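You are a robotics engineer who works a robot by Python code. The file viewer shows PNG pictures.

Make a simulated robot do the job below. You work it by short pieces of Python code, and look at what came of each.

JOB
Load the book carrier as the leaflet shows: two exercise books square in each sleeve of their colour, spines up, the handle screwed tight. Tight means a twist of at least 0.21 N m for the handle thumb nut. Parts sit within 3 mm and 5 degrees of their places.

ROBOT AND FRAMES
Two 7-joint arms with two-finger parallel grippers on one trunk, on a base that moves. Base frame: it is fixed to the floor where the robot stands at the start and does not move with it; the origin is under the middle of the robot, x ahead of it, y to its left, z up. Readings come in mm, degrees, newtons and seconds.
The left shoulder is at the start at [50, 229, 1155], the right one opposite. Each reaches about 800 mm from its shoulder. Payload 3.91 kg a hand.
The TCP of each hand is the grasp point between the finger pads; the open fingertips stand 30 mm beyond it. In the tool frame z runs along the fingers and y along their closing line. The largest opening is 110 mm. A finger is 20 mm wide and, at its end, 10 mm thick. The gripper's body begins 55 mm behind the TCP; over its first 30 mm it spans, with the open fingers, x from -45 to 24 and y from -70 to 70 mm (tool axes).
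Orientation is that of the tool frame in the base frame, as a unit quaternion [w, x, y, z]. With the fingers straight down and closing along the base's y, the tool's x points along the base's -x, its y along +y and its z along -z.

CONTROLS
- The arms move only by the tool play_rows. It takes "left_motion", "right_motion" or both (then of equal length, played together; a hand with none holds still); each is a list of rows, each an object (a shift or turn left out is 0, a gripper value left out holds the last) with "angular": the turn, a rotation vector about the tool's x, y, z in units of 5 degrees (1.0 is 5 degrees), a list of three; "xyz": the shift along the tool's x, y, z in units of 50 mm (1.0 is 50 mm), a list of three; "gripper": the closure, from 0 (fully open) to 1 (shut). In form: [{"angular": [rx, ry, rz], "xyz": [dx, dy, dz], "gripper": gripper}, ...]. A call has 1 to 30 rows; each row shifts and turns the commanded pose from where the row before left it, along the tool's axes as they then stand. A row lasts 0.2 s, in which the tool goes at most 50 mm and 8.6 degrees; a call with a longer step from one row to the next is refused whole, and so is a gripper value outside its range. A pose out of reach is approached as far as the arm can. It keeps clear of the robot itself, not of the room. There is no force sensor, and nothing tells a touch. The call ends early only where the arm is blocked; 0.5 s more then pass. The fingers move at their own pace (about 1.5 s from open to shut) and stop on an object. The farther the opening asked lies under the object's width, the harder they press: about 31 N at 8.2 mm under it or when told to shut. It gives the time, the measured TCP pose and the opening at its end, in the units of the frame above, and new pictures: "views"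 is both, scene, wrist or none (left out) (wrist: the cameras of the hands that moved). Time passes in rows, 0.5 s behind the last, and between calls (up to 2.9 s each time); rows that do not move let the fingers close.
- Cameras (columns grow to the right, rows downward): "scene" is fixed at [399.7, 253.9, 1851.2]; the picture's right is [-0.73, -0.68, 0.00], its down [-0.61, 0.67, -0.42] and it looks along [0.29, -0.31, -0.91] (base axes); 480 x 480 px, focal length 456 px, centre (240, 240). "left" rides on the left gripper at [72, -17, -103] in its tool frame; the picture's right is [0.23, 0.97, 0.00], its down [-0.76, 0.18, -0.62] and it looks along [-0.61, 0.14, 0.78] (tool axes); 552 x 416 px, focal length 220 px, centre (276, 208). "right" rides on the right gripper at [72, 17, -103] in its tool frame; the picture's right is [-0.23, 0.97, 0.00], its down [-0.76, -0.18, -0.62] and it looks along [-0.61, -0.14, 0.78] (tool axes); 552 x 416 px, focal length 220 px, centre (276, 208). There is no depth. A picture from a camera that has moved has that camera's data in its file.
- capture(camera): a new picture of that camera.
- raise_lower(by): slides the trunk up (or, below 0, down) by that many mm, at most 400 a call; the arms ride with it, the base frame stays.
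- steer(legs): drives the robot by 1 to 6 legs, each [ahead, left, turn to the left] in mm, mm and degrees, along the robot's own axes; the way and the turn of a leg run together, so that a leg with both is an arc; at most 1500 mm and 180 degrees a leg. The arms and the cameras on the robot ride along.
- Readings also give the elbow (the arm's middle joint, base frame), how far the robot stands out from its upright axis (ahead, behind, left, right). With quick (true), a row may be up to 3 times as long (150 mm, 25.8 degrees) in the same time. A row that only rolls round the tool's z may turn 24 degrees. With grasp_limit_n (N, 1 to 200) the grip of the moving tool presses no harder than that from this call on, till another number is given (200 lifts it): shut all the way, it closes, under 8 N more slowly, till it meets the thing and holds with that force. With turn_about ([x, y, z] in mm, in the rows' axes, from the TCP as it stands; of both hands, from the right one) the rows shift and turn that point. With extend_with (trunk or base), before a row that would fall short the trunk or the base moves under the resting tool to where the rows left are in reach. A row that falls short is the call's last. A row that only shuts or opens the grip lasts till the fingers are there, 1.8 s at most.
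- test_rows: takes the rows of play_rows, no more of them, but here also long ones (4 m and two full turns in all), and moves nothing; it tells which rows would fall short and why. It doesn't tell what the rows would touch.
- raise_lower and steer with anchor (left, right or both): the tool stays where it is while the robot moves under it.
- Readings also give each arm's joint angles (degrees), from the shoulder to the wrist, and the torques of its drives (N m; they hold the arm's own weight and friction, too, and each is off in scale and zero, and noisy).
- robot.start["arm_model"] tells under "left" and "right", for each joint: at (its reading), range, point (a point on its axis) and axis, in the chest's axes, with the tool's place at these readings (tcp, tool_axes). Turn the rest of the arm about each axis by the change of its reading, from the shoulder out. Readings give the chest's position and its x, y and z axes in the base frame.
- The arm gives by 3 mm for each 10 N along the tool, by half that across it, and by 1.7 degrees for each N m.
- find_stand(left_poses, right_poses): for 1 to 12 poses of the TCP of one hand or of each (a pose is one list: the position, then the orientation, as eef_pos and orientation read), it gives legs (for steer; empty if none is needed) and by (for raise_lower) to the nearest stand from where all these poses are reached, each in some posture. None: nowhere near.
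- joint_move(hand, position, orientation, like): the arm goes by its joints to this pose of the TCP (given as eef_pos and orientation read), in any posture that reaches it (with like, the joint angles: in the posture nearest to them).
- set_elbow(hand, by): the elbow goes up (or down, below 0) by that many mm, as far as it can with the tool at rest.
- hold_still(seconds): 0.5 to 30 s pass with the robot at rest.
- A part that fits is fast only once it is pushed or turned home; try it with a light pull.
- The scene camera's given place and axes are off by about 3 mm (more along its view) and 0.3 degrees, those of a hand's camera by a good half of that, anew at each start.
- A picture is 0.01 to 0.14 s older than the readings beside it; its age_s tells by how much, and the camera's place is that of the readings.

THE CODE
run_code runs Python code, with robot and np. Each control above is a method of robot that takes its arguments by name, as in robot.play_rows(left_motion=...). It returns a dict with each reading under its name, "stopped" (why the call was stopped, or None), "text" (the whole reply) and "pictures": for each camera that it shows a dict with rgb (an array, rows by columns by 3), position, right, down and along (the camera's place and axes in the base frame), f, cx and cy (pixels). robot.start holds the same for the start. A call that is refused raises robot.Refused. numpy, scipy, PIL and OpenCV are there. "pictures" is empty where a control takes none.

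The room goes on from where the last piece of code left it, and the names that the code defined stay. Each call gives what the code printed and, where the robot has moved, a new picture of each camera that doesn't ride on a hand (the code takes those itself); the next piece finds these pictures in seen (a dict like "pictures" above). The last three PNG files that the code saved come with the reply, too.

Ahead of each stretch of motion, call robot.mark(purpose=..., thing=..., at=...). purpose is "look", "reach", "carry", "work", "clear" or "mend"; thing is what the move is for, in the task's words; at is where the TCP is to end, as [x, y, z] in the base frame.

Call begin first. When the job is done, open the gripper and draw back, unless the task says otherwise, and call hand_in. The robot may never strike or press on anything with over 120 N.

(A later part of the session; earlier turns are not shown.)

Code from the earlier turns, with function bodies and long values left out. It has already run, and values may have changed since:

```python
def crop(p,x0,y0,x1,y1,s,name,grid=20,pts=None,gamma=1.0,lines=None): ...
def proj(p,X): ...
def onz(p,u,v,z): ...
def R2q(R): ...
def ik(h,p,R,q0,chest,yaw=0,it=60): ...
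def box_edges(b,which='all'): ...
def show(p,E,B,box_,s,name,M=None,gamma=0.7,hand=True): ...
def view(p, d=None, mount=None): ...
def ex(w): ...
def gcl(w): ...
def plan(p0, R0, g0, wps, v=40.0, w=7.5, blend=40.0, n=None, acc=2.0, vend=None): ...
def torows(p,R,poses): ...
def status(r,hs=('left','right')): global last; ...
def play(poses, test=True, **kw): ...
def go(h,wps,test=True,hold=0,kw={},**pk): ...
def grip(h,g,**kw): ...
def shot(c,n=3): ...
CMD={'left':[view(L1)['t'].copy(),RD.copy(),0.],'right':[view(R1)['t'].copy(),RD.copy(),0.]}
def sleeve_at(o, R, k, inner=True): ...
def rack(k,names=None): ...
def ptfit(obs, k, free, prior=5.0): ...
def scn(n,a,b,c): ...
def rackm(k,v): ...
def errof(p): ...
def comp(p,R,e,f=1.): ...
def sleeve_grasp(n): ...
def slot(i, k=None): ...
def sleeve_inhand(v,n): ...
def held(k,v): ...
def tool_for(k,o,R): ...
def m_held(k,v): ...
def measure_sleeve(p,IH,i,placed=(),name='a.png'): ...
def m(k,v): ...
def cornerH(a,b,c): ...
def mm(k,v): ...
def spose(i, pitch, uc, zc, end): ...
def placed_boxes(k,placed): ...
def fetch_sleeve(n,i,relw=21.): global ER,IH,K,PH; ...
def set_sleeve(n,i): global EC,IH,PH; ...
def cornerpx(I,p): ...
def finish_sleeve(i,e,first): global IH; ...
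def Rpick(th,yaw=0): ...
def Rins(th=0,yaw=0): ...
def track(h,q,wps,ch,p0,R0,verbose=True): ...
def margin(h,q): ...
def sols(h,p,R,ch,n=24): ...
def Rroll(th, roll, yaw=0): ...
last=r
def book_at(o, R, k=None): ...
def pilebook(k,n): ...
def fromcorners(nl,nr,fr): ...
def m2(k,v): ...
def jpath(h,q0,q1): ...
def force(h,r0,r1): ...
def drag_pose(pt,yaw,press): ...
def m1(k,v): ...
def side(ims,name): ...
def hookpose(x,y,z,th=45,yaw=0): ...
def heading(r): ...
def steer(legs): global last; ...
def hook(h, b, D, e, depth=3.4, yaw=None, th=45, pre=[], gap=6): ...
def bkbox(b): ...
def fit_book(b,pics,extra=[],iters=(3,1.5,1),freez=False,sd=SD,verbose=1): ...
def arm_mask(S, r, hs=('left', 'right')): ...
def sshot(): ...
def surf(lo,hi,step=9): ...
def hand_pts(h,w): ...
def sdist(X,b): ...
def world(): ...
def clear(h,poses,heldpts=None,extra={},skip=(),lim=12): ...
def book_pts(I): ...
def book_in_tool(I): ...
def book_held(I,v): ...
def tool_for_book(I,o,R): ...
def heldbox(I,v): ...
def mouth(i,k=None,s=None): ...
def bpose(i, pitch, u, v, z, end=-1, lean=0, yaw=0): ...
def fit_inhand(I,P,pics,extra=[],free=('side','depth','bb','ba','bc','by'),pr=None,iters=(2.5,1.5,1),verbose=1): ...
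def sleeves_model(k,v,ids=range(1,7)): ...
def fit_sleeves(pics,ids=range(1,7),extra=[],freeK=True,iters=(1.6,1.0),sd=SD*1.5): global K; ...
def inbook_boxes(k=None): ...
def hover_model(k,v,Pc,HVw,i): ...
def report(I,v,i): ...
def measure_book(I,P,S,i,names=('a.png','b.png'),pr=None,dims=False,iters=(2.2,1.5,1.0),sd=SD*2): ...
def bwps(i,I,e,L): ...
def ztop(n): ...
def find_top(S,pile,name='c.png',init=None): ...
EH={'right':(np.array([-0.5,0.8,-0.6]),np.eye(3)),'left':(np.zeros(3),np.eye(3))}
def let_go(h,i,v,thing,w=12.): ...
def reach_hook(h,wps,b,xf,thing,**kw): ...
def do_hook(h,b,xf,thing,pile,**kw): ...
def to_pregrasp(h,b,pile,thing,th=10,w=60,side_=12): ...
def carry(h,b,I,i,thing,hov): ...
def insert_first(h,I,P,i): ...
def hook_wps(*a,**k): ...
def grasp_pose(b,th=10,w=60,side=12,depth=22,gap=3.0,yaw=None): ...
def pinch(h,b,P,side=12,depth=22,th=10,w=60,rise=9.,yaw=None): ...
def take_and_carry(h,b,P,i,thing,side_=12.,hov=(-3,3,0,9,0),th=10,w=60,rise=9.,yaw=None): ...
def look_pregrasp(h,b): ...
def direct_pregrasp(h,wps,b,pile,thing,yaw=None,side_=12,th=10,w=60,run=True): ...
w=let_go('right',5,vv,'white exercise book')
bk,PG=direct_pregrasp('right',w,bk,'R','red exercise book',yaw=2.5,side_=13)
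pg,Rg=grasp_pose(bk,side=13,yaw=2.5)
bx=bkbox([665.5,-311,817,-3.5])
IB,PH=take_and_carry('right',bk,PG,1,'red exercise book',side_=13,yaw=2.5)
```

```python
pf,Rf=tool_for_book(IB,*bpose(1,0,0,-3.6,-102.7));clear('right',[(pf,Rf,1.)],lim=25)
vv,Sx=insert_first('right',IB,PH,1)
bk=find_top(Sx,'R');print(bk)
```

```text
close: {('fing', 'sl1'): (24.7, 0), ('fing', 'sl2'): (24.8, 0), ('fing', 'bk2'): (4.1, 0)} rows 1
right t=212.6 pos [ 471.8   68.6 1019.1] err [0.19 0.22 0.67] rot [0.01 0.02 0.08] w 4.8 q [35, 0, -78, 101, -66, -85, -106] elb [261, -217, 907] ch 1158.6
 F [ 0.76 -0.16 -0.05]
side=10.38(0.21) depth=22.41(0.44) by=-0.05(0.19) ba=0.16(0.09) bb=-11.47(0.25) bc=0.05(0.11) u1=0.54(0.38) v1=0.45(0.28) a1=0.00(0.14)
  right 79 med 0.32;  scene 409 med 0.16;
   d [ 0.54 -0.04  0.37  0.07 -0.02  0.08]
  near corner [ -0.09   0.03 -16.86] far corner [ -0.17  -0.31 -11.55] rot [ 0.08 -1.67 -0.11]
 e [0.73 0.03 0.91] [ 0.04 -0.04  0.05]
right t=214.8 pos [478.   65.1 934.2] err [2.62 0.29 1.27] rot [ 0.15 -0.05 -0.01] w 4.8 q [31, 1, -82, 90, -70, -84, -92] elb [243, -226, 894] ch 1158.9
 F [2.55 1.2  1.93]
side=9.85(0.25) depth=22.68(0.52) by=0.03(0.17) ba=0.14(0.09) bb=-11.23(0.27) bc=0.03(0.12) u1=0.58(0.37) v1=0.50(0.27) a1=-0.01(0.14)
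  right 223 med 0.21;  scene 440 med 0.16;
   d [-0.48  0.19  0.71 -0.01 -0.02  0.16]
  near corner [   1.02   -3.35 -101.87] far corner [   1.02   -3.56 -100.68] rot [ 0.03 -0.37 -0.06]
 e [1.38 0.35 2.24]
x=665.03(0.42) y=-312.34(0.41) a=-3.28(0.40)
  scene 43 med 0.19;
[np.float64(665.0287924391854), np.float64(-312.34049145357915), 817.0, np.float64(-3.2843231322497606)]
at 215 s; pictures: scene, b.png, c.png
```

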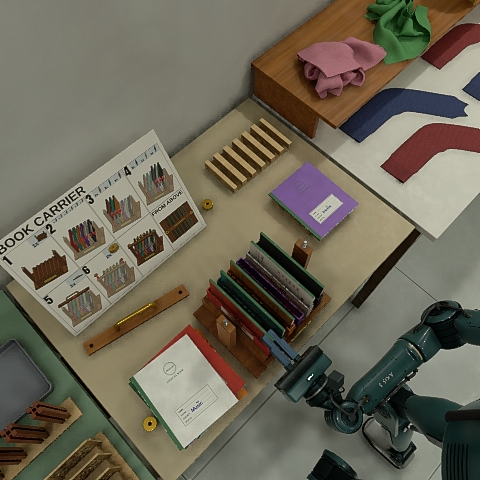

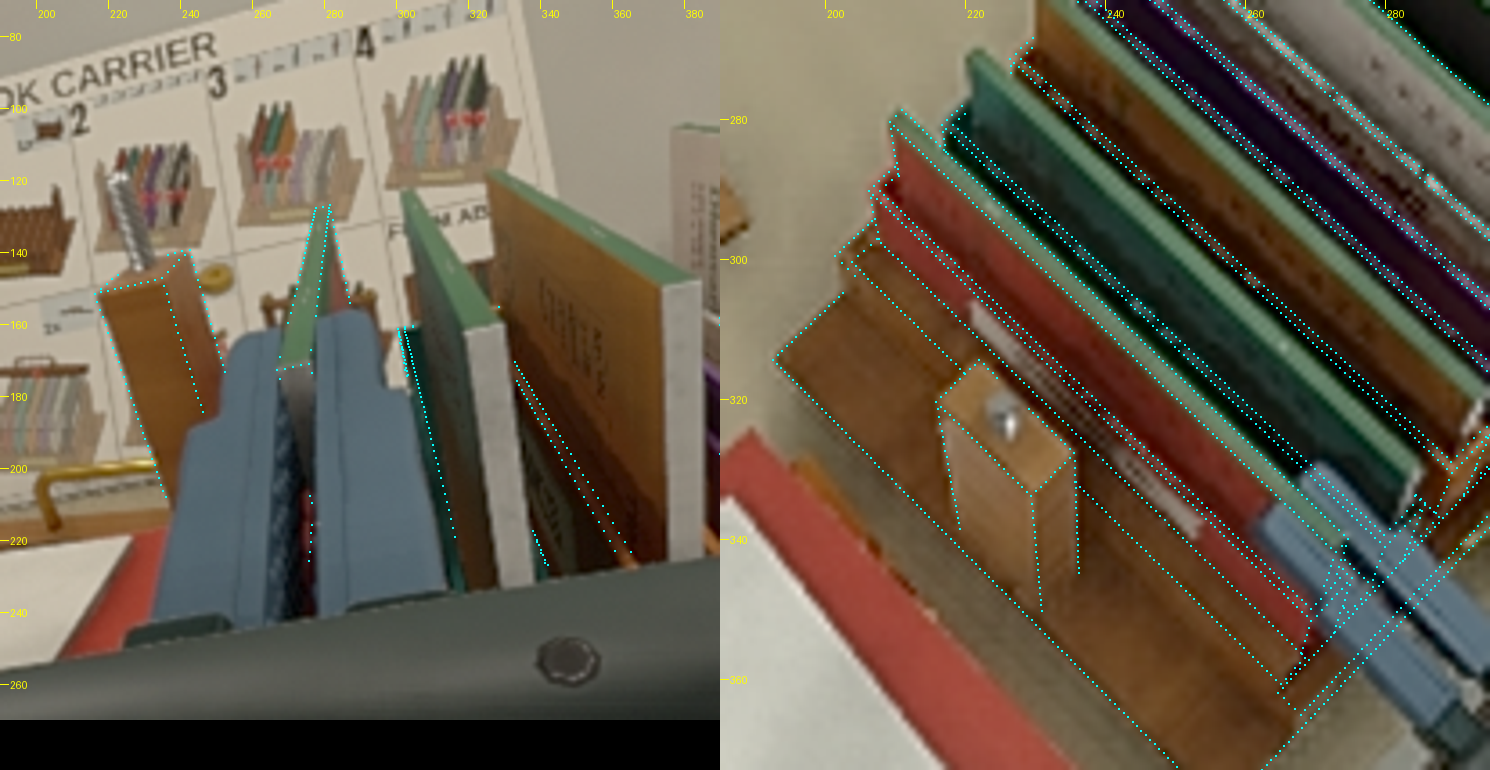

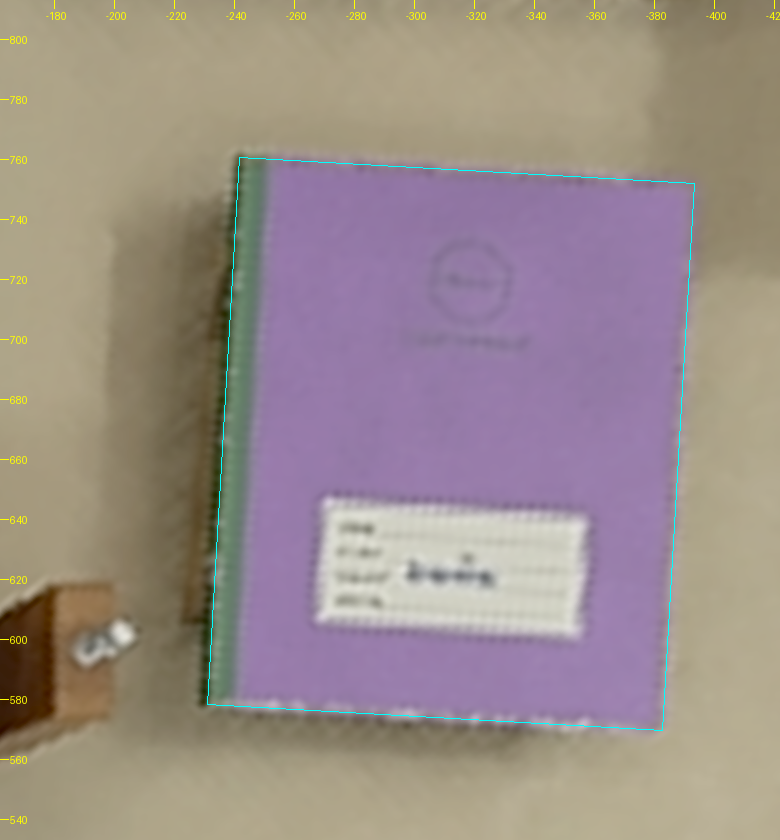

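```python
w=let_go('right',1,vv,'red exercise book')
bk,PG=direct_pregrasp('right',w,bk,'R','purple exercise book',side_=13,w=50)
pg,Rg=grasp_pose(bk,side=13,w=50);clear('right',[(pg,Rg,gcl(50))],lim=25)
```

```text
right t=215.4 pos [476.6  65.  934. ] err [1.22 0.19 1.07] rot [ 0.24 -0.14 -0.09] w 11.9 q [31, 1, -82, 90, -70, -84, -92] elb [243, -226, 894] ch 1158.8
close: {('fing', 'bk1'): (-3.9, 0), ('fing', 'bk2'): (5.0, 1), ('body', 'table'): (11.6, 18)} rows 19
right t=220.2 pos [ 540.2 -240.8  835.4] err [2.12 1.25 0.72] rot [ 0.1  -0.31 -0.12] w 49.2 q [41, 51, -87, 106, -41, -65, -158] elb [221, -467, 999] ch 1157.0
x=664.67(0.38) y=-312.33(0.33) a=-3.60(0.23)
  right 53 med 0.11;  scene 41 med 0.18;
close: {('body', 'table'): (11.6, 0), ('fing', 'table'): (19.9, 0), ('fing', 'riserR'): (21.4, 0)} rows 1
at 220 s; pictures: scene, b.png
```

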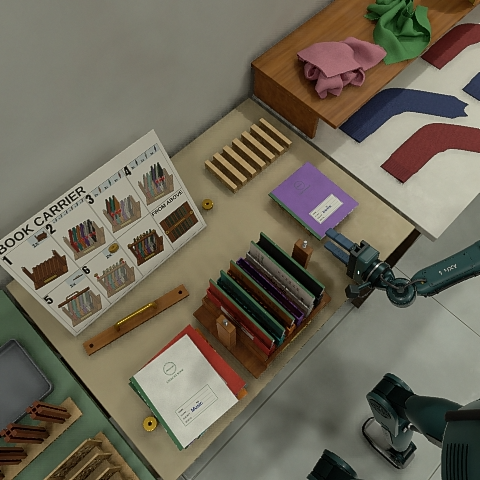

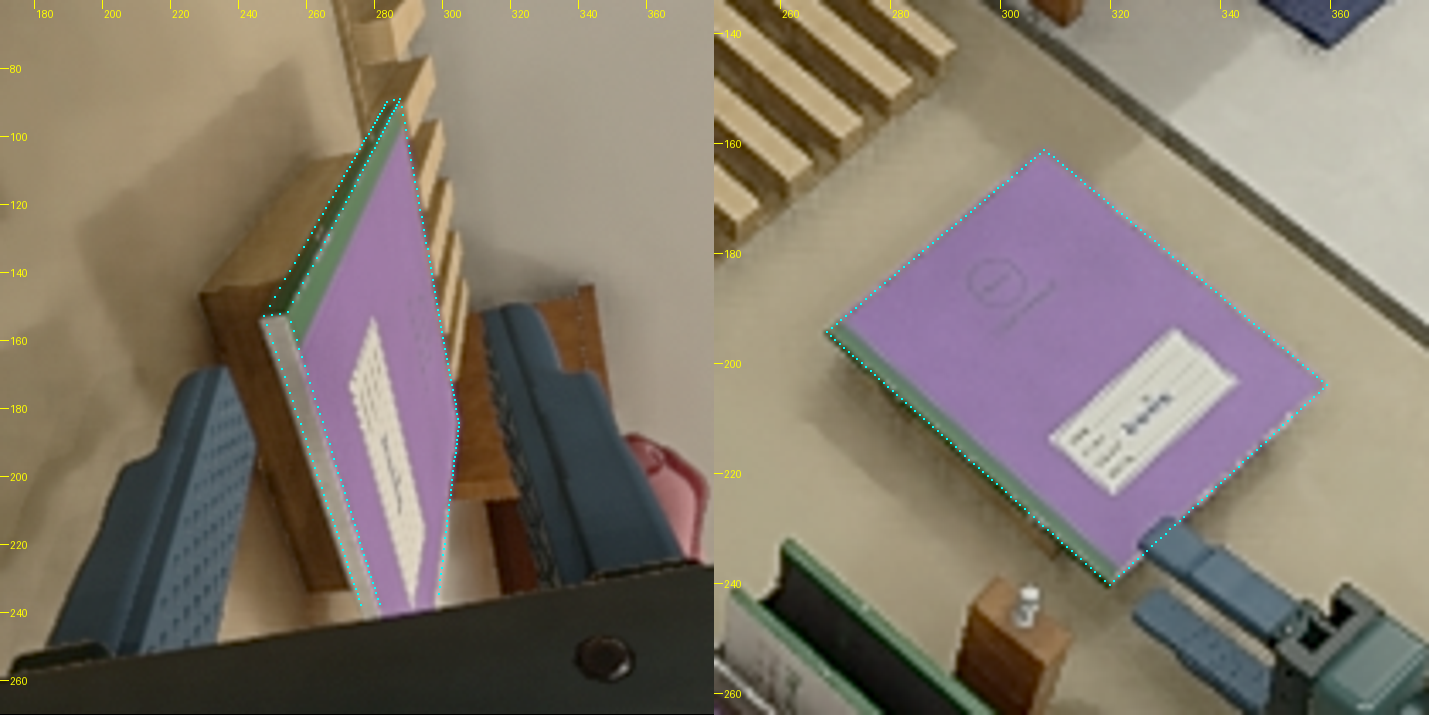

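```python
V=view(PG)
for u,v in[(228.8,146.8),(261.2,232.9),(250,112)]:print(onz(V,u,v,775))
print(onz(view(Sx),*proj(view(Sx),[606,-224,817]),775))
print('tip',pg+Rg@np.array([0,-30,30]))
```

```text
[ 625.16 -245.69  775.  ]
[ 615.98 -359.97  775.  ]
[ 710.7  -245.47  775.  ]
[ 614.45 -243.39  775.  ]
tip [ 598.32 -245.14  799.93]
at 220 s; pictures: none, as the robot has not moved
```

```python
IB,PH=take_and_carry('right',bk,PG,4,'purple exercise book',side_=13,w=50,rise=11)
vv,Sx=insert_first('right',IB,PH,4)
bk=find_top(Sx,'L');print(bk)
```

```text
right t=223.5 pos [ 574.1 -242.7  844.5] err [1.14 1.62 0.08] rot [0.16 0.29 0.25] w 4.7 q [44, 49, -85, 101, -37, -61, -160] elb [234, -459, 1002] ch 1156.9
side=11.54(0.24) depth=21.95(0.36) bb=-0.20(0.17) ba=-0.36(0.11) bc=0.32(0.25) by=0.11(0.17)
  right 55 med 0.17;  scene 82 med 0.2;
close: {('held', 'riserR'): (6.6, 0), ('held', 'sl4'): (7.9, 20)} rows 21
right t=228.0 pos [ 470.7  -25.1 1046.7] err [ 2.47 -0.73  0.18] rot [-0.03  0.2  -0.17] w 4.7 q [42, 16, -76, 124, -46, -94, -112] elb [286, -306, 938] ch 1157.0
side=11.69(0.27) depth=22.16(0.37) by=0.24(0.14) ba=-0.08(0.08) bb=-0.56(0.22) bc=-0.01(0.11) u4=1.14(0.32) v4=0.16(0.32) a4=0.01(0.14)
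  right 84 med 0.26;  scene 361 med 0.19;
   d [0.58 0.35 0.36 0.03 0.03 0.15]
  near corner [ 2.93 -1.01  8.66] far corner [ 2.77 -1.19 16.37] rot [-0.09 -2.42 -0.06]
 e [ 2.7  -0.57  0.44] [-0.08  0.22  0.01]
right t=229.9 pos [ 470.7  -23.8 1020.2] err [ 2.79  0.   -0.68] rot [ 0.07  0.39 -0.07] w 4.7 q [40, 16, -77, 122, -48, -93, -109] elb [278, -306, 928] ch 1157.0
 F [ 1.79  0.24 -0.06]
side=11.54(0.28) depth=21.89(0.37) by=0.18(0.14) ba=-0.06(0.08) bb=-0.44(0.24) bc=0.03(0.11) u4=1.47(0.35) v4=0.52(0.35) a4=0.05(0.15)
  right 117 med 0.27;  scene 347 med 0.19;
   d [ 0.34  0.6   0.98  0.07 -0.    0.06]
  near corner [ -0.34   0.57 -16.94] far corner [ -0.4    0.4  -12.44] rot [ 0.11 -1.41 -0.05]
 e [2.27 0.23 0.88] [ 0.04  0.32 -0.01]
right t=232.1 pos [473.4 -26.3 937.6] err [1.69 1.25 2.33] rot [ 0.17 -0.17 -0.21] w 4.7 q [35, 19, -82, 112, -53, -88, -97] elb [250, -320, 915] ch 1158.2
 F [2.33 0.89 4.29]
side=11.63(0.29) depth=22.05(0.47) by=0.13(0.15) ba=-0.09(0.08) bb=-0.77(0.31) bc=0.00(0.12) u4=1.41(0.41) v4=0.19(0.23) a4=0.06(0.13)
  right 213 med 0.26;  scene 392 med 0.2;
   d [ 0.54 -0.28  0.29  0.    0.02  0.1 ]
  near corner [  -0.72   -2.04 -101.15] far corner [  -0.72   -2.38 -100.8 ] rot [ 0.17 -0.11 -0.11]
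 e [1.3  0.75 2.31]
x=565.22(0.27) y=251.08(0.28) a=-7.27(0.24)
  scene 59 med 0.1;
[np.float64(565.2208378788933), np.float64(251.0778418846099), 843.5, np.float64(-7.271105446490731)]
at 232 s; pictures: scene, a.png, b.png, c.png
```

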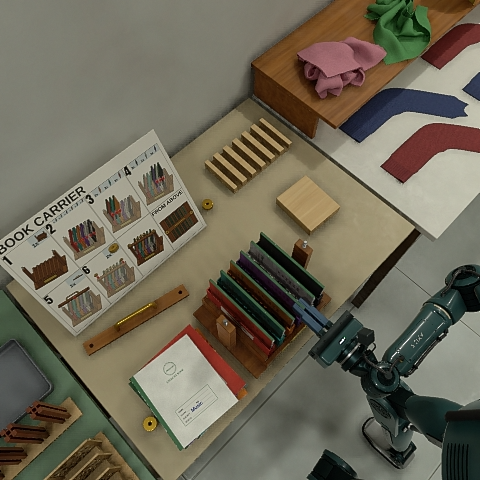

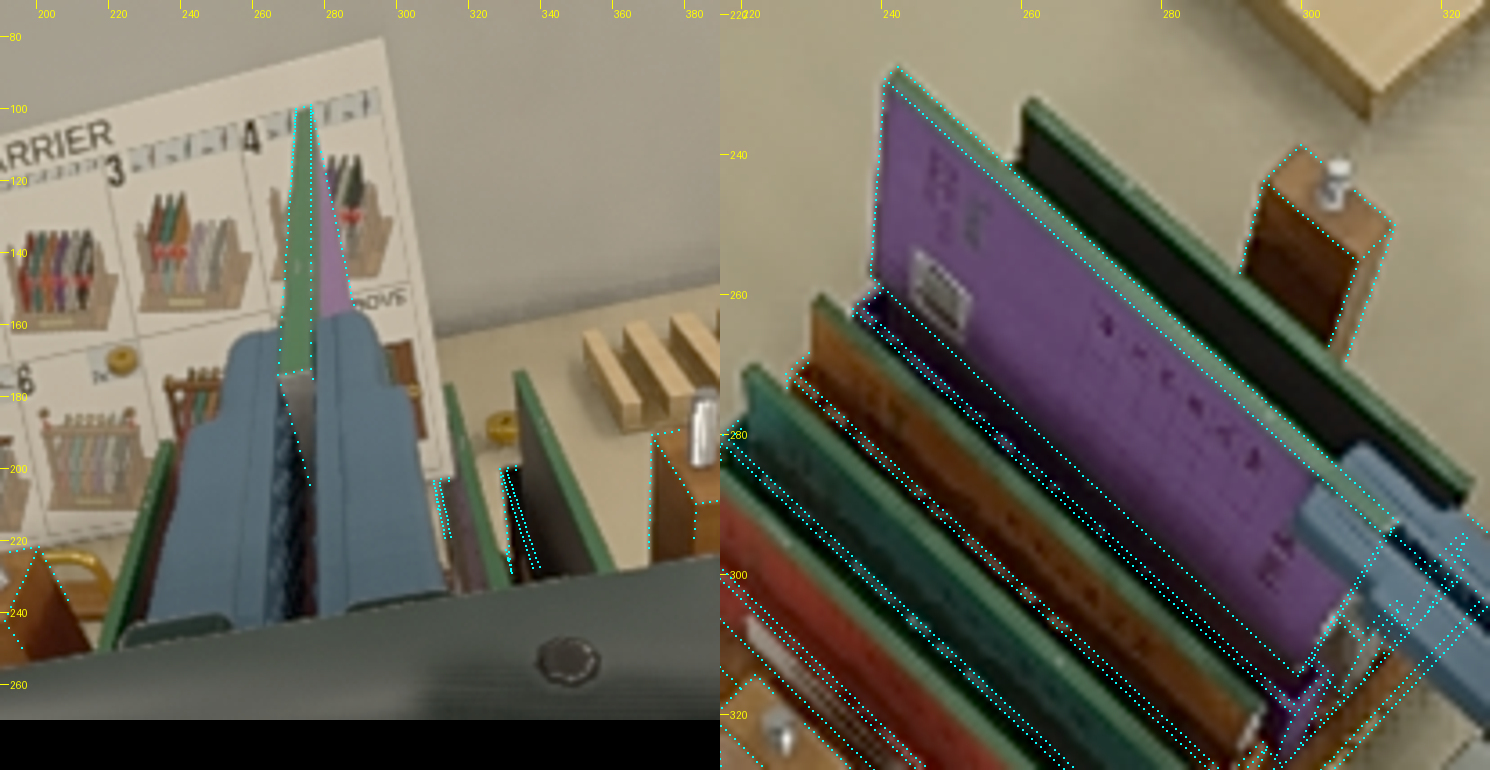

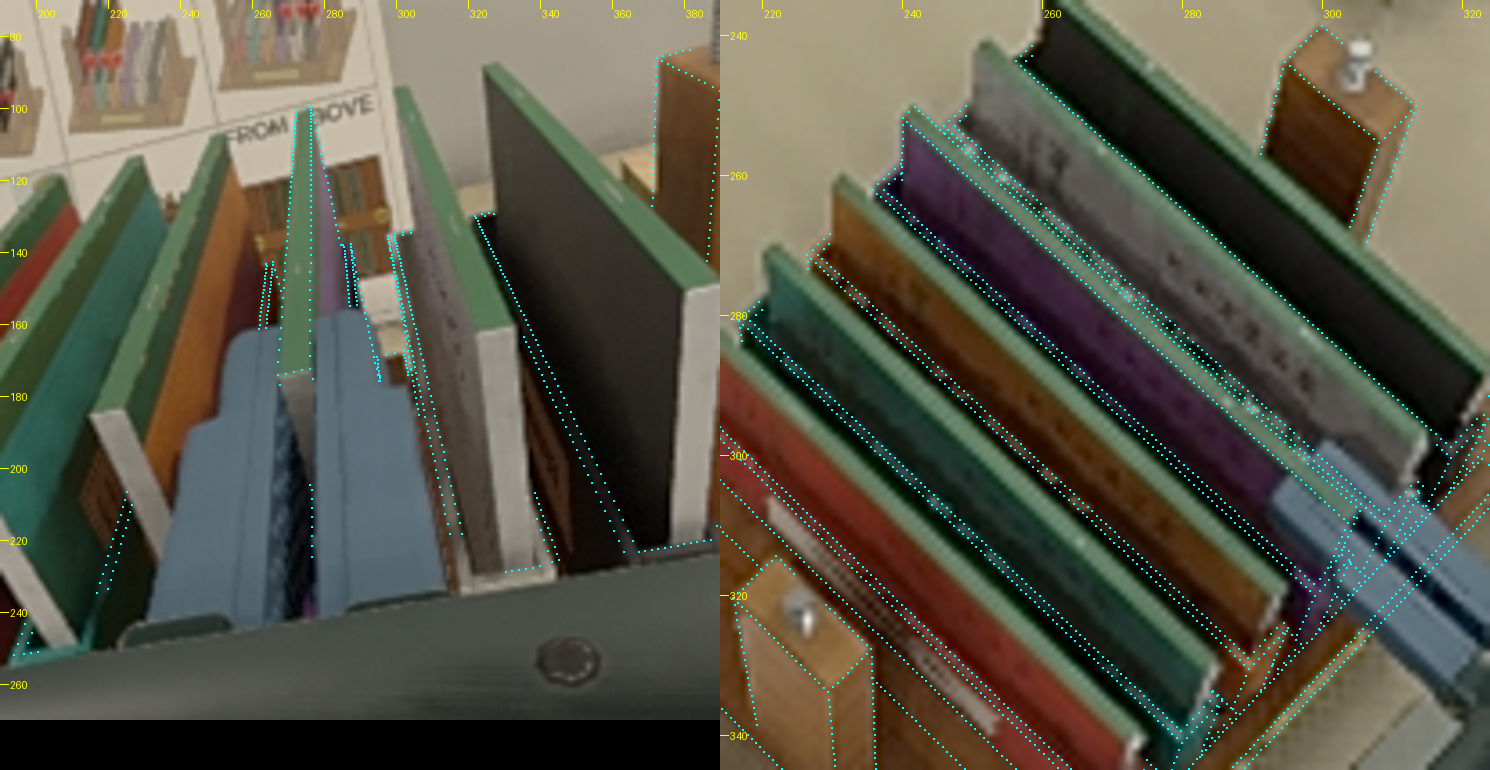

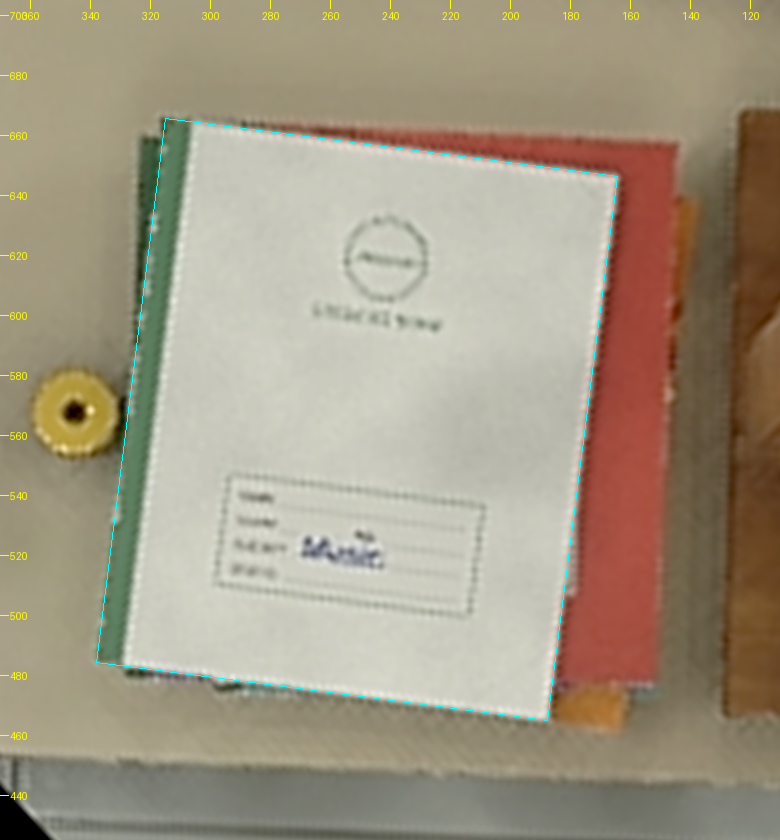

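```python
w=let_go('right',4,vv,'purple exercise book')
ps=plan(*CMD['right'],w+[([425,-150,985],Rins(8,15),gcl(60),50),([470,-275,1000],Rins(12,42),0.)],v=38,w=7)
clear('right',ps,lim=20)
play({'right':ps})
RO=shot('right');SO=sshot()
crop(RO,100,30,460,270,4,'a.png',gamma=0.7)
ch=np.array(last['chest position']);hd=heading(last)
wl=hook_wps(bk,617,EH['left']);pL,RL=wl[0][0]+[0,0,12],wl[0][1];print(pL)
for seed in([58,48,-76,91,18,-46,-112],[40,45,-50,80,20,-50,-120]):
    qL,e,a,el=ik('left',pL,RL,seed,ch,hd);print(qL,e,a,el)
jpath('left',last['left_joint angles'],qL)
```

```text
right t=232.7 pos [473.1 -27.1 935.5] err [1.39 0.45 0.23] rot [ 0.17 -0.01 -0.21] w 11.8 q [35, 19, -82, 112, -54, -88, -96] elb [254, -321, 914] ch 1158.0
close: {('fing', 'bk3'): (11.3, 0), ('fing', 'bk4'): (-3.5, 0), ('fing', 'bk5'): (5.4, 1)} rows 11
right t=237.7 pos [ 470.1 -275.  1000. ] err [0.1 0.  0. ] rot [ 0.14  0.31 -0.03] w 110.3 q [40, 90, -65, 124, -137, -10, 32] elb [98, -551, 1149] ch 1158.4
[654.44 247.96 894.38]
[  73.81   47.2   -90.03   88.52   40.89  -47.38 -121.1 ] 1.797546735911271e-13 3.3336375774610647e-14 [ 290.11  434.25 1095.58]
[  72.84   47.19  -88.63   88.52   40.69  -47.82 -121.79] 1.6077746776921858e-13 4.0439592925462256e-14 [ 289.19  434.22 1092.41]
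  tip [ 369.  392. 1049.] cam [ 297.  392. 1182.] wrist [ 369.  393. 1269.] elb [ 118.  526. 1174.]
  tip [ 410.  296. 1048.] cam [ 331.  346. 1167.] wrist [ 398.  382. 1251.] elb [ 143.  522. 1176.]
  tip [ 450.  212. 1076.] cam [ 364.  295. 1168.] wrist [ 426.  369. 1228.] elb [ 169.  515. 1174.]
  tip [ 502.  158. 1116.] cam [ 404.  253. 1181.] wrist [ 451.  354. 1202.] elb [ 194.  506. 1169.]
  tip [ 568.  141. 1143.] cam [ 455.  227. 1193.] wrist [ 473.  337. 1172.] elb [ 217.  495. 1160.]
  tip [ 640.  156. 1133.] cam [ 514.  220. 1189.] wrist [ 491.  318. 1140.] elb [ 239.  483. 1147.]
  tip [ 695.  190. 1077.] cam [ 573.  226. 1159.] wrist [ 505.  298. 1104.] elb [ 259.  468. 1131.]
  tip [711. 224. 982.] cam [ 617.  239. 1099.] wrist [ 515.  276. 1067.] elb [ 276.  452. 1113.]
  tip [676. 247. 873.] cam [ 633.  249. 1018.] wrist [ 520.  253. 1029.] elb [ 289.  434. 1092.]
at 238 s; pictures: scene, a.png
```

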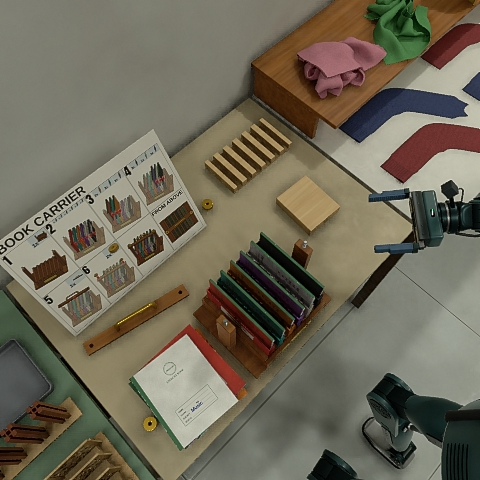

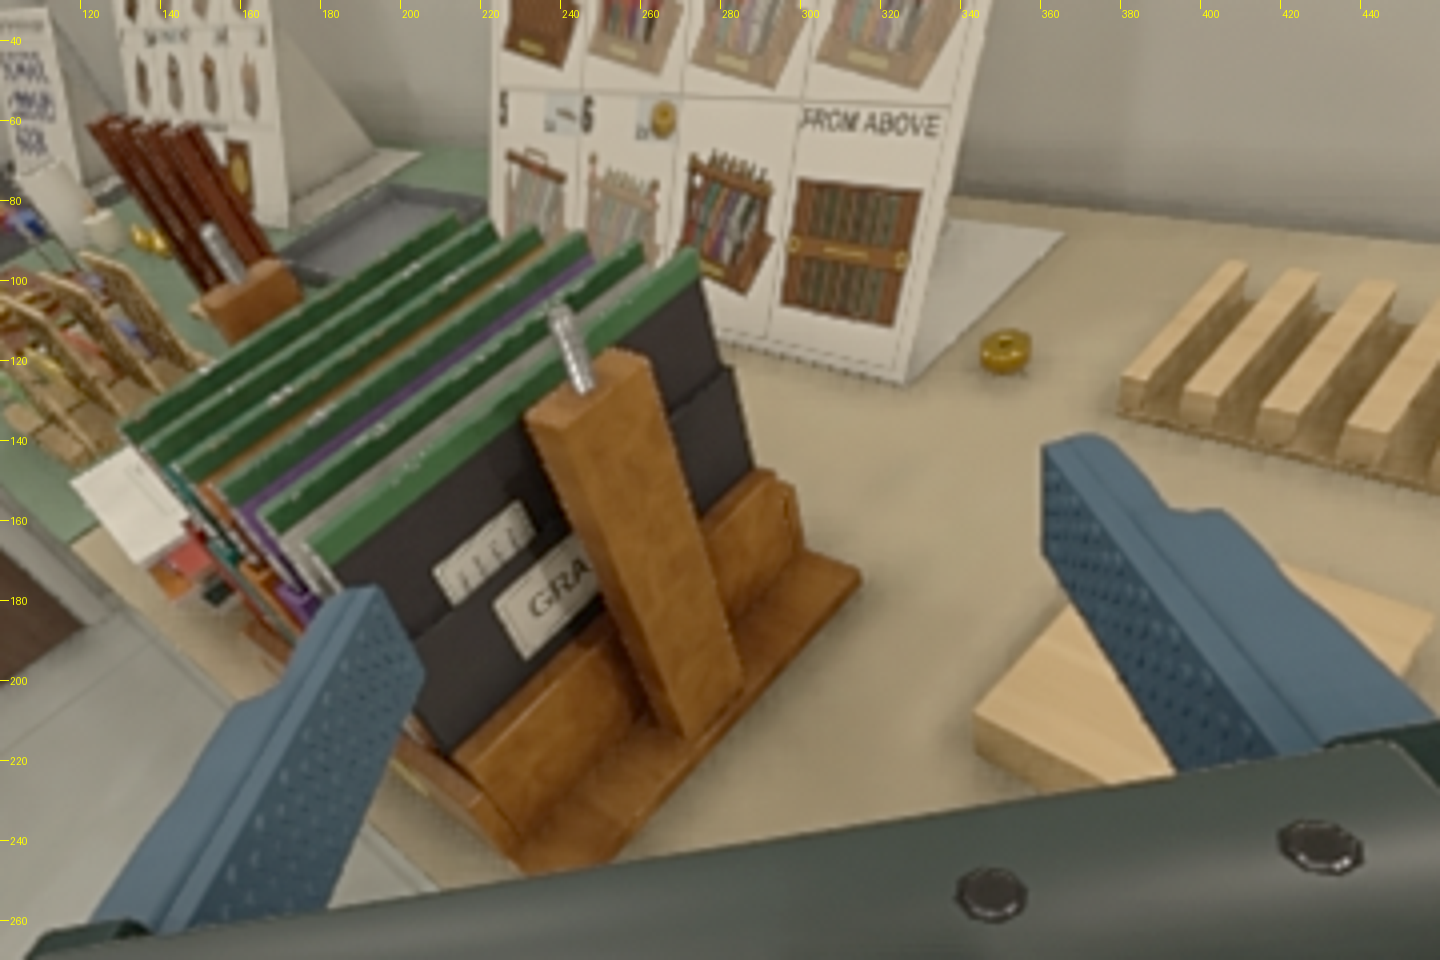

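```python
robot.mark(purpose='reach',thing='white exercise book',at=wl[1][0].tolist())
r=robot.joint_move(hand='left',position=pL.tolist(),orientation=R2q(RL),like=qL.tolist())
CMD['left']=[pL.copy(),RL.copy(),0.];status(r,['left'])
c=CMD['left'];play({'left':[(c[0]+(wl[0][0]-c[0])*f,RL,gcl(50)) for f in(.3,.65,.9,1)]})
bk=do_hook('left',bk,630,'white exercise book','L');print(bk)
```

```text
left t=241.8 pos [654.6 248.5 894.2] err [ 0.16  0.54 -0.18] rot [-0.02 -0.03  0.26] w 110.0 q [73, 47, -88, 88, 40, -48, -122] elb [289, 433, 1092] ch 1158.5
left t=243.0 pos [654.2 246.8 882.6] err [-0.24 -1.16  0.22] rot [ 0.13 -0.03  0.19] w 50.0 q [72, 46, -89, 87, 39, -47, -121] elb [290, 431, 1088] ch 1158.5
 e [ 0.51 -0.82  0.14] [ 0.13 -0.    0.12]
left t=244.8 pos [620.4 250.  867.8] err [1.53 0.24 0.51] rot [ 0.24 -0.18  0.15] w 50.0 q [68, 51, -89, 95, 33, -48, -116] elb [270, 448, 1080] ch 1158.5
 tip edge [634.43 249.83 839.62] depth 3.8845596324181315 e [1.33 0.44 0.57]
x=538.44(0.25) y=246.65(0.28) a=-3.48(0.14)
  left 35 med 0.09;  scene 23 med 0.17;
[np.float64(538.4397331706265), np.float64(246.64809209443996), np.float64(843.5), np.float64(-3.4818897552268107)]
at 245 s; pictures: scene, a.png
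```

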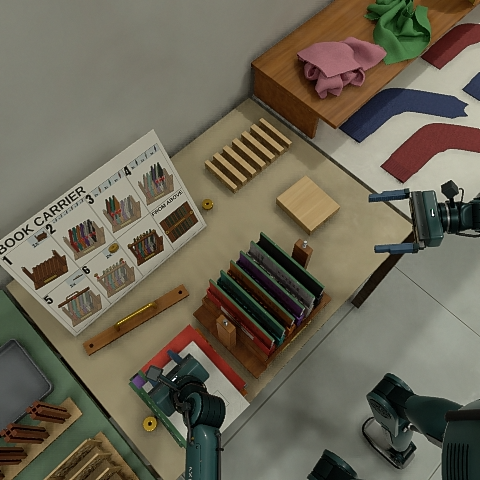

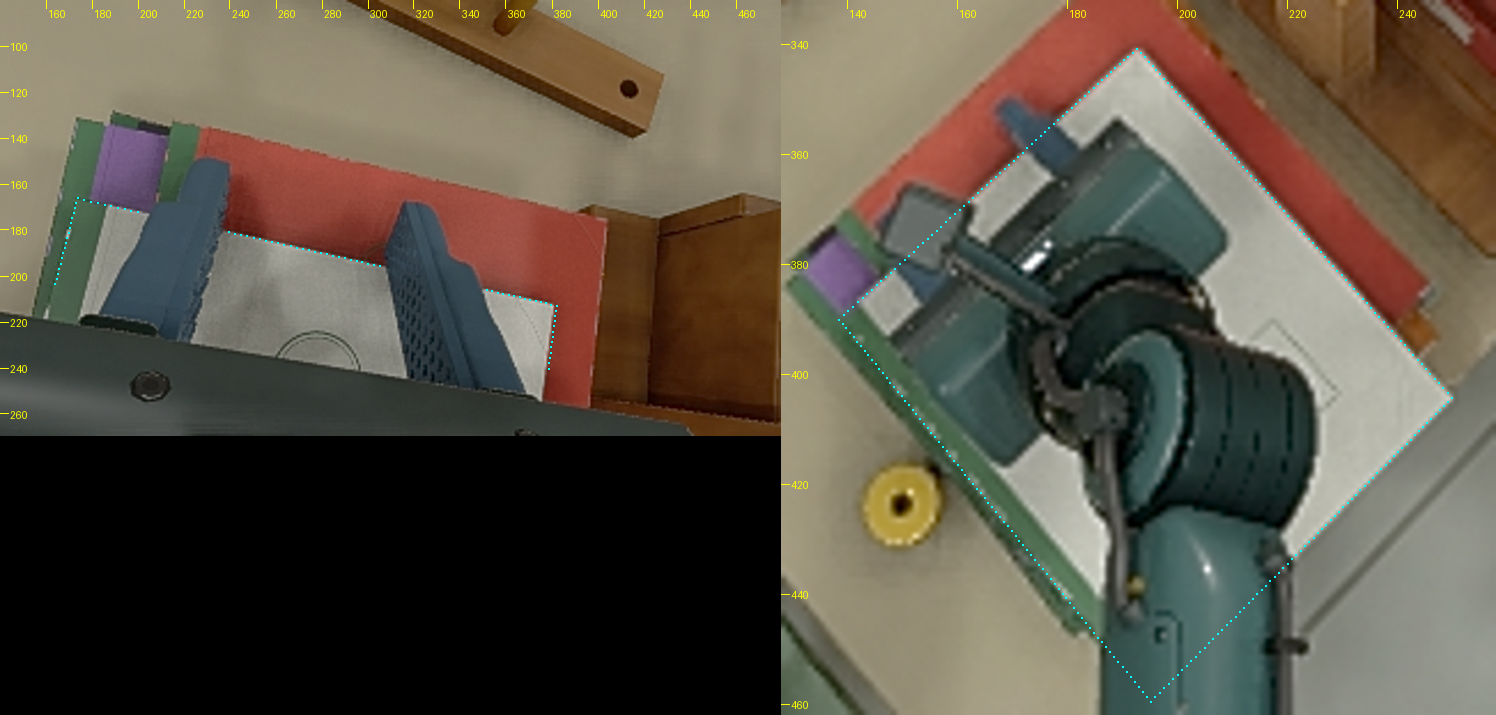

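```python
bk,PG=to_pregrasp('left',bk,'L','white exercise book',side_=9)
```

```text
close: {('fing', 'pileL'): (5.2, 0), ('fing', 'top'): (2.0, 0)} rows 17
left t=248.6 pos [412.9 322.3 866.7] err [0.06 0.99 0.6 ] rot [ 0.1  -0.19  0.08] w 60.0 q [22, 81, -81, 124, -63, -58, 39] elb [103, 522, 1096] ch 1158.5
x=537.19(0.26) y=246.38(0.26) a=-3.45(0.23)
  left 49 med 0.25;  scene 58 med 0.14;
at 249 s; pictures: scene, b.png
```

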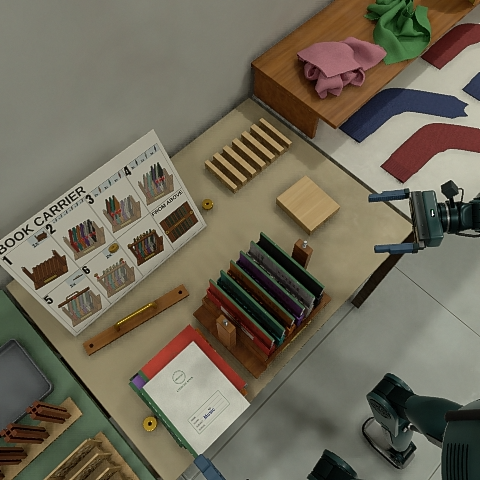

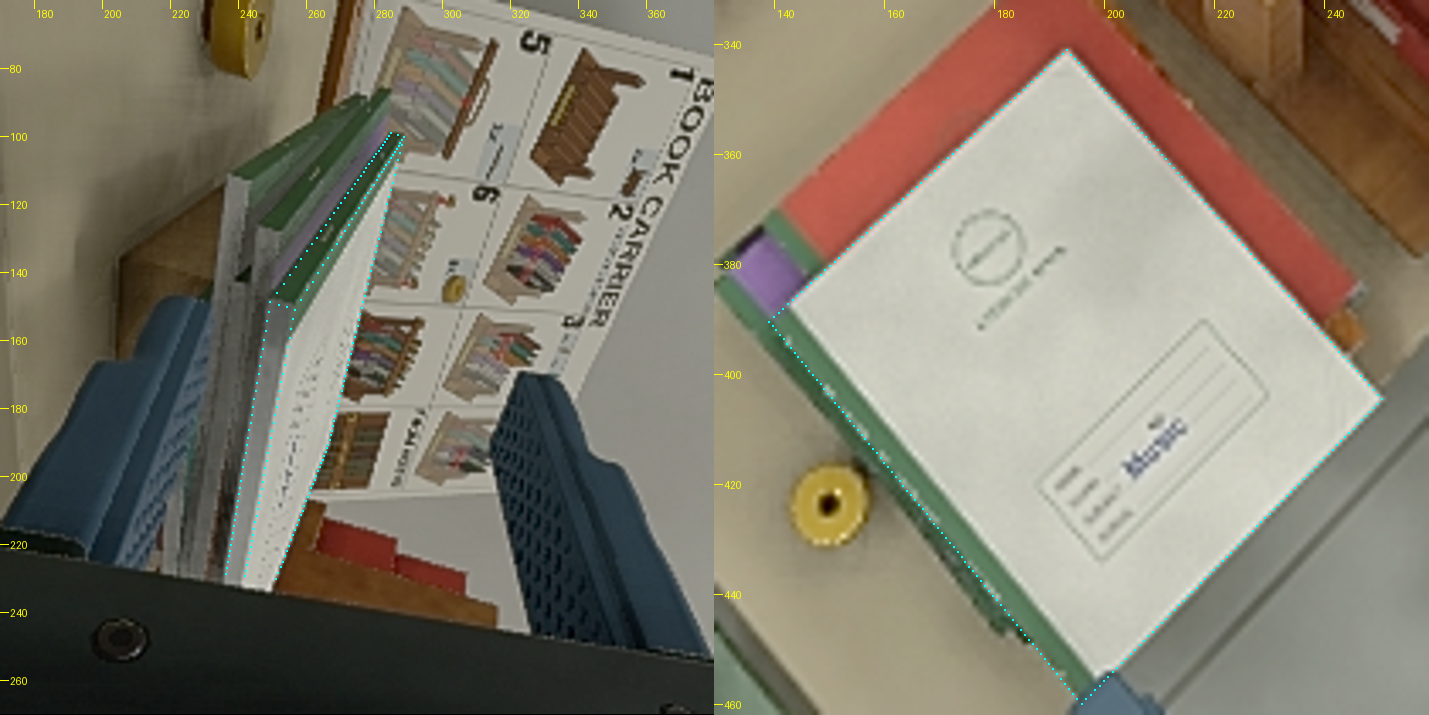

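```python
import inspect
import dis,io,sys
def ds(f):
    s=io.StringIO(); dis.dis(f,file=s)
    out=[]
    for l in s.getvalue().splitlines():
        t=l.split()
        if not t: continue
        out.append(' '.join([x for x in t if not x.isdigit() or True][-3:]) if False else l[16:].strip())
    return out
def brief(f):
    cur=None;line=[]
    for ins in dis.get_instructions(f):
        if ins.starts_line:
            if line: print(cur,' '.join(line))
            line=[];cur=ins.starts_line if not isinstance(ins.starts_line,bool) else ins.positions.lineno
        if ins.opname in('RESUME','PRECALL','PUSH_NULL','CACHE','COPY_FREE_VARS'): continue
        o=ins.opname
        a=ins.argrepr.replace('NULL + ','').replace('NULL|self + ','')
        if o.startswith('LOAD_'): line.append(('.' if 'ATTR' in o or 'METHOD' in o else '')+a)
        elif o.startswith('STORE_'): line.append('=>'+a)
        elif o=='BINARY_OP' or o=='COMPARE_OP': line.append(a)
        elif o=='CALL': line.append('call%d'%ins.arg)
        elif o=='BINARY_SUBSCR': line.append('[]')
        elif o.startswith('BUILD_'): line.append(o[6:9].lower()+str(ins.arg))
        elif o=='KW_NAMES': line.append('kw'+str(f.__code__.co_consts[ins.arg]))
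        else: line.append(o.lower()+(':'+a if a else ''))
    print(cur,' '.join(line))
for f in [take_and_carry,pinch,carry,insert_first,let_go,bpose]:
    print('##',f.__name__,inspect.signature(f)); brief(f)
S=sshot(); Pl=shot('left'); Pr=shot('right')
from PIL import Image
Image.fromarray(S['rgb']).resize((960,960)).save('s.png')
Image.fromarray(Pl['rgb']).resize((1104,832)).save('l.png')
Image.fromarray(Pr['rgb']).resize((1104,832)).save('r.png')
```

```text
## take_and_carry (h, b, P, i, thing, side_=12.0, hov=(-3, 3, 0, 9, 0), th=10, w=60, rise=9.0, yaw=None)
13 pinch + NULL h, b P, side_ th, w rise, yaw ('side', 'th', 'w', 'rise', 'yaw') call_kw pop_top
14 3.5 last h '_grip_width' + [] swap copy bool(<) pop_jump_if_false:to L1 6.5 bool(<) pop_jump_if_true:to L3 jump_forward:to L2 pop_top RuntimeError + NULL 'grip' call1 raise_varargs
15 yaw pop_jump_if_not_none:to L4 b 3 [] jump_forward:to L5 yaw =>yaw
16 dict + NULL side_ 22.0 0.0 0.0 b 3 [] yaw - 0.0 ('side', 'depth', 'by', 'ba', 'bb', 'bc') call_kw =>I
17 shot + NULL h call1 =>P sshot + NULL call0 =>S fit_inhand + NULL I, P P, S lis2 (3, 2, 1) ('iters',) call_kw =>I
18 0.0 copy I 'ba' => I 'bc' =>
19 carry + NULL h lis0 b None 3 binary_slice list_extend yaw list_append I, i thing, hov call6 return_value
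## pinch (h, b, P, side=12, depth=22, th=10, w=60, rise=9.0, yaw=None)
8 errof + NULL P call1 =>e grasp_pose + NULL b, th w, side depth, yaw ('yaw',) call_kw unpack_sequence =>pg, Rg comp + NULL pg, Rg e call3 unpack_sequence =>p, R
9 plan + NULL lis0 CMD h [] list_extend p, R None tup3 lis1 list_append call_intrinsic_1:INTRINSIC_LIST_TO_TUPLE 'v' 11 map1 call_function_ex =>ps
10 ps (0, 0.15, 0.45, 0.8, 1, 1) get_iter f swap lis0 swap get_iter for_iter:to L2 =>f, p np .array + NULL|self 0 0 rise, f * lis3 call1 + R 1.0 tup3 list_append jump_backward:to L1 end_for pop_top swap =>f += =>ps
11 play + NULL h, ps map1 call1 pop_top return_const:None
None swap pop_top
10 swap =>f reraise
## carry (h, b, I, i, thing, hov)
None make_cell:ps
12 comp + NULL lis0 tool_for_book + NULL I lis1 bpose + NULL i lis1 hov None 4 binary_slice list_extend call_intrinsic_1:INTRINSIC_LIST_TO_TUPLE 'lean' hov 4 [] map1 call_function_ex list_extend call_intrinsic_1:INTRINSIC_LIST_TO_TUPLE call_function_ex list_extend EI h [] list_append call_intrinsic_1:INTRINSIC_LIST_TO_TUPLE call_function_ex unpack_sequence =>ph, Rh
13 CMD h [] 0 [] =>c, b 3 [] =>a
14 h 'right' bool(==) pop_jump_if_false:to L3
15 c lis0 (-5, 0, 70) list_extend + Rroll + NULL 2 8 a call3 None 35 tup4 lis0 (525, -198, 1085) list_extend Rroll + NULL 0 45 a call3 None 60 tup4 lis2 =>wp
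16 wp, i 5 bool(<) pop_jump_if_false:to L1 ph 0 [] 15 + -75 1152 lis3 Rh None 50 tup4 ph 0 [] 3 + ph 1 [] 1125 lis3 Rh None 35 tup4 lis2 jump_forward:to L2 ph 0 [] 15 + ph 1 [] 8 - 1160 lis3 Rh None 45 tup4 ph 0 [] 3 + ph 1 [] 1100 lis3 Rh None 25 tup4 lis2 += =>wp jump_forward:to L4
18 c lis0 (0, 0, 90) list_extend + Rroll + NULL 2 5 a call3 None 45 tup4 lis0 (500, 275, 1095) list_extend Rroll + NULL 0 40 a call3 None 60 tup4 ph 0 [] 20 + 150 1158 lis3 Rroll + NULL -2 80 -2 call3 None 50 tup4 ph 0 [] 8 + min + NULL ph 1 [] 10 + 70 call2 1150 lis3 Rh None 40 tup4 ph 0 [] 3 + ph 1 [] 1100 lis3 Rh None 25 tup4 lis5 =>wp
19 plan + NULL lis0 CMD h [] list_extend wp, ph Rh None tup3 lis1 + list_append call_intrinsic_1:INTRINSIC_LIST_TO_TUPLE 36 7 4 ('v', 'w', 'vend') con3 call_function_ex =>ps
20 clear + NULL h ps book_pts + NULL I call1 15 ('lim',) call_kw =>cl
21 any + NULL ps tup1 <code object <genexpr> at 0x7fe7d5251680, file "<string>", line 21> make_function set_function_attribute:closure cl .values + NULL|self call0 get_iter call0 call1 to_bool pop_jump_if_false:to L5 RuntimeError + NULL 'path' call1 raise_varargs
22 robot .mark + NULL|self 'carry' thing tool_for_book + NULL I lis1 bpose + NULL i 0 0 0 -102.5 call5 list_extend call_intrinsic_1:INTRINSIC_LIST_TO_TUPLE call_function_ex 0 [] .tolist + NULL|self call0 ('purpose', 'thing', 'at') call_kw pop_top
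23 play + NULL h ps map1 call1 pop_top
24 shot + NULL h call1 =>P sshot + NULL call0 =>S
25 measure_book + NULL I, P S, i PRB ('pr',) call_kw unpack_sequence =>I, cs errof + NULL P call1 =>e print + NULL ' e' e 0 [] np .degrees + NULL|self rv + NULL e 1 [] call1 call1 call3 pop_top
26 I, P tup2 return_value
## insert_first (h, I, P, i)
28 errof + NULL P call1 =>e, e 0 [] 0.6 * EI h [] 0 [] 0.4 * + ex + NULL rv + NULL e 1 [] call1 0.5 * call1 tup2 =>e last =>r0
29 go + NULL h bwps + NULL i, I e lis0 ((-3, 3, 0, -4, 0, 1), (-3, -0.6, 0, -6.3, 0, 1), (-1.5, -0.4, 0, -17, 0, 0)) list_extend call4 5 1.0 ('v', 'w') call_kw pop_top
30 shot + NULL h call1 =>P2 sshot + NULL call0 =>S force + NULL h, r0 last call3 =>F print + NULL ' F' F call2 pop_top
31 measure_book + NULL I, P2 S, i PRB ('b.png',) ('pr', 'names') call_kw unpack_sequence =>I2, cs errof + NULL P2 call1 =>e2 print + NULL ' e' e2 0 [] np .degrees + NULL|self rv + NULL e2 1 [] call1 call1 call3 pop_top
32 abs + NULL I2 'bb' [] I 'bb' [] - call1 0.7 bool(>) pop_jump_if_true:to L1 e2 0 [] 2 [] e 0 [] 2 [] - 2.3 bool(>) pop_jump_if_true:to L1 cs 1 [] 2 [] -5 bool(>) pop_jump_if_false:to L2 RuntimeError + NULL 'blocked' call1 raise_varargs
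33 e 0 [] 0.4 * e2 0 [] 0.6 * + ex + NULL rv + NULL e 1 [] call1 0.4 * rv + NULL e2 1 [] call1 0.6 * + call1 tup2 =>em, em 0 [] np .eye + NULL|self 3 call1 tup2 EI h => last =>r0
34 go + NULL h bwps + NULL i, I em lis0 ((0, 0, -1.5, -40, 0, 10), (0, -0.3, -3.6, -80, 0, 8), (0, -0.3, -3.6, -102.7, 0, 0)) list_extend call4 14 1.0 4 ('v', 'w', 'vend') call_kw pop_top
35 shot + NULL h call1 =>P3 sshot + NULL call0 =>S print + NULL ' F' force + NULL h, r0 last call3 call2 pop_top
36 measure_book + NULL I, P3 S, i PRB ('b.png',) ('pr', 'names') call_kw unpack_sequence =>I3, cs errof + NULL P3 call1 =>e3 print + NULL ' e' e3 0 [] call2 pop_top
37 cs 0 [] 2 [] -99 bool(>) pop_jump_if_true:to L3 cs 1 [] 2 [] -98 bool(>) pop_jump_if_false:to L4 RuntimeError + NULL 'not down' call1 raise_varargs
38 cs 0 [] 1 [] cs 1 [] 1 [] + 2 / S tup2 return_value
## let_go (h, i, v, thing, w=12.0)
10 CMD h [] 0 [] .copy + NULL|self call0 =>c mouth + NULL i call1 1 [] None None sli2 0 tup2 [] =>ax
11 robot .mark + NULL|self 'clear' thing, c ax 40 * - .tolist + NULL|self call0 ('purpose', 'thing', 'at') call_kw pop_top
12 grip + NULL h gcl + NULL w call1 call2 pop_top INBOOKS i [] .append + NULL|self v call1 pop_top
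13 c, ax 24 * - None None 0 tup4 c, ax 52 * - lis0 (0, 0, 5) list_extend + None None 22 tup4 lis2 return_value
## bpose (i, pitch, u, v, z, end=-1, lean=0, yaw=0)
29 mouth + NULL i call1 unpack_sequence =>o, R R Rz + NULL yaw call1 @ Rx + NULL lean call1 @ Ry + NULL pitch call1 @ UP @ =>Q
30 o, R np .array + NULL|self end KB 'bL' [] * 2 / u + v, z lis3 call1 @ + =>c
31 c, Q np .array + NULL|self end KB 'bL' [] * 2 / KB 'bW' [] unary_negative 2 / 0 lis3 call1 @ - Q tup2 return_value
at 249 s; pictures: s.png, l.png, r.png
```

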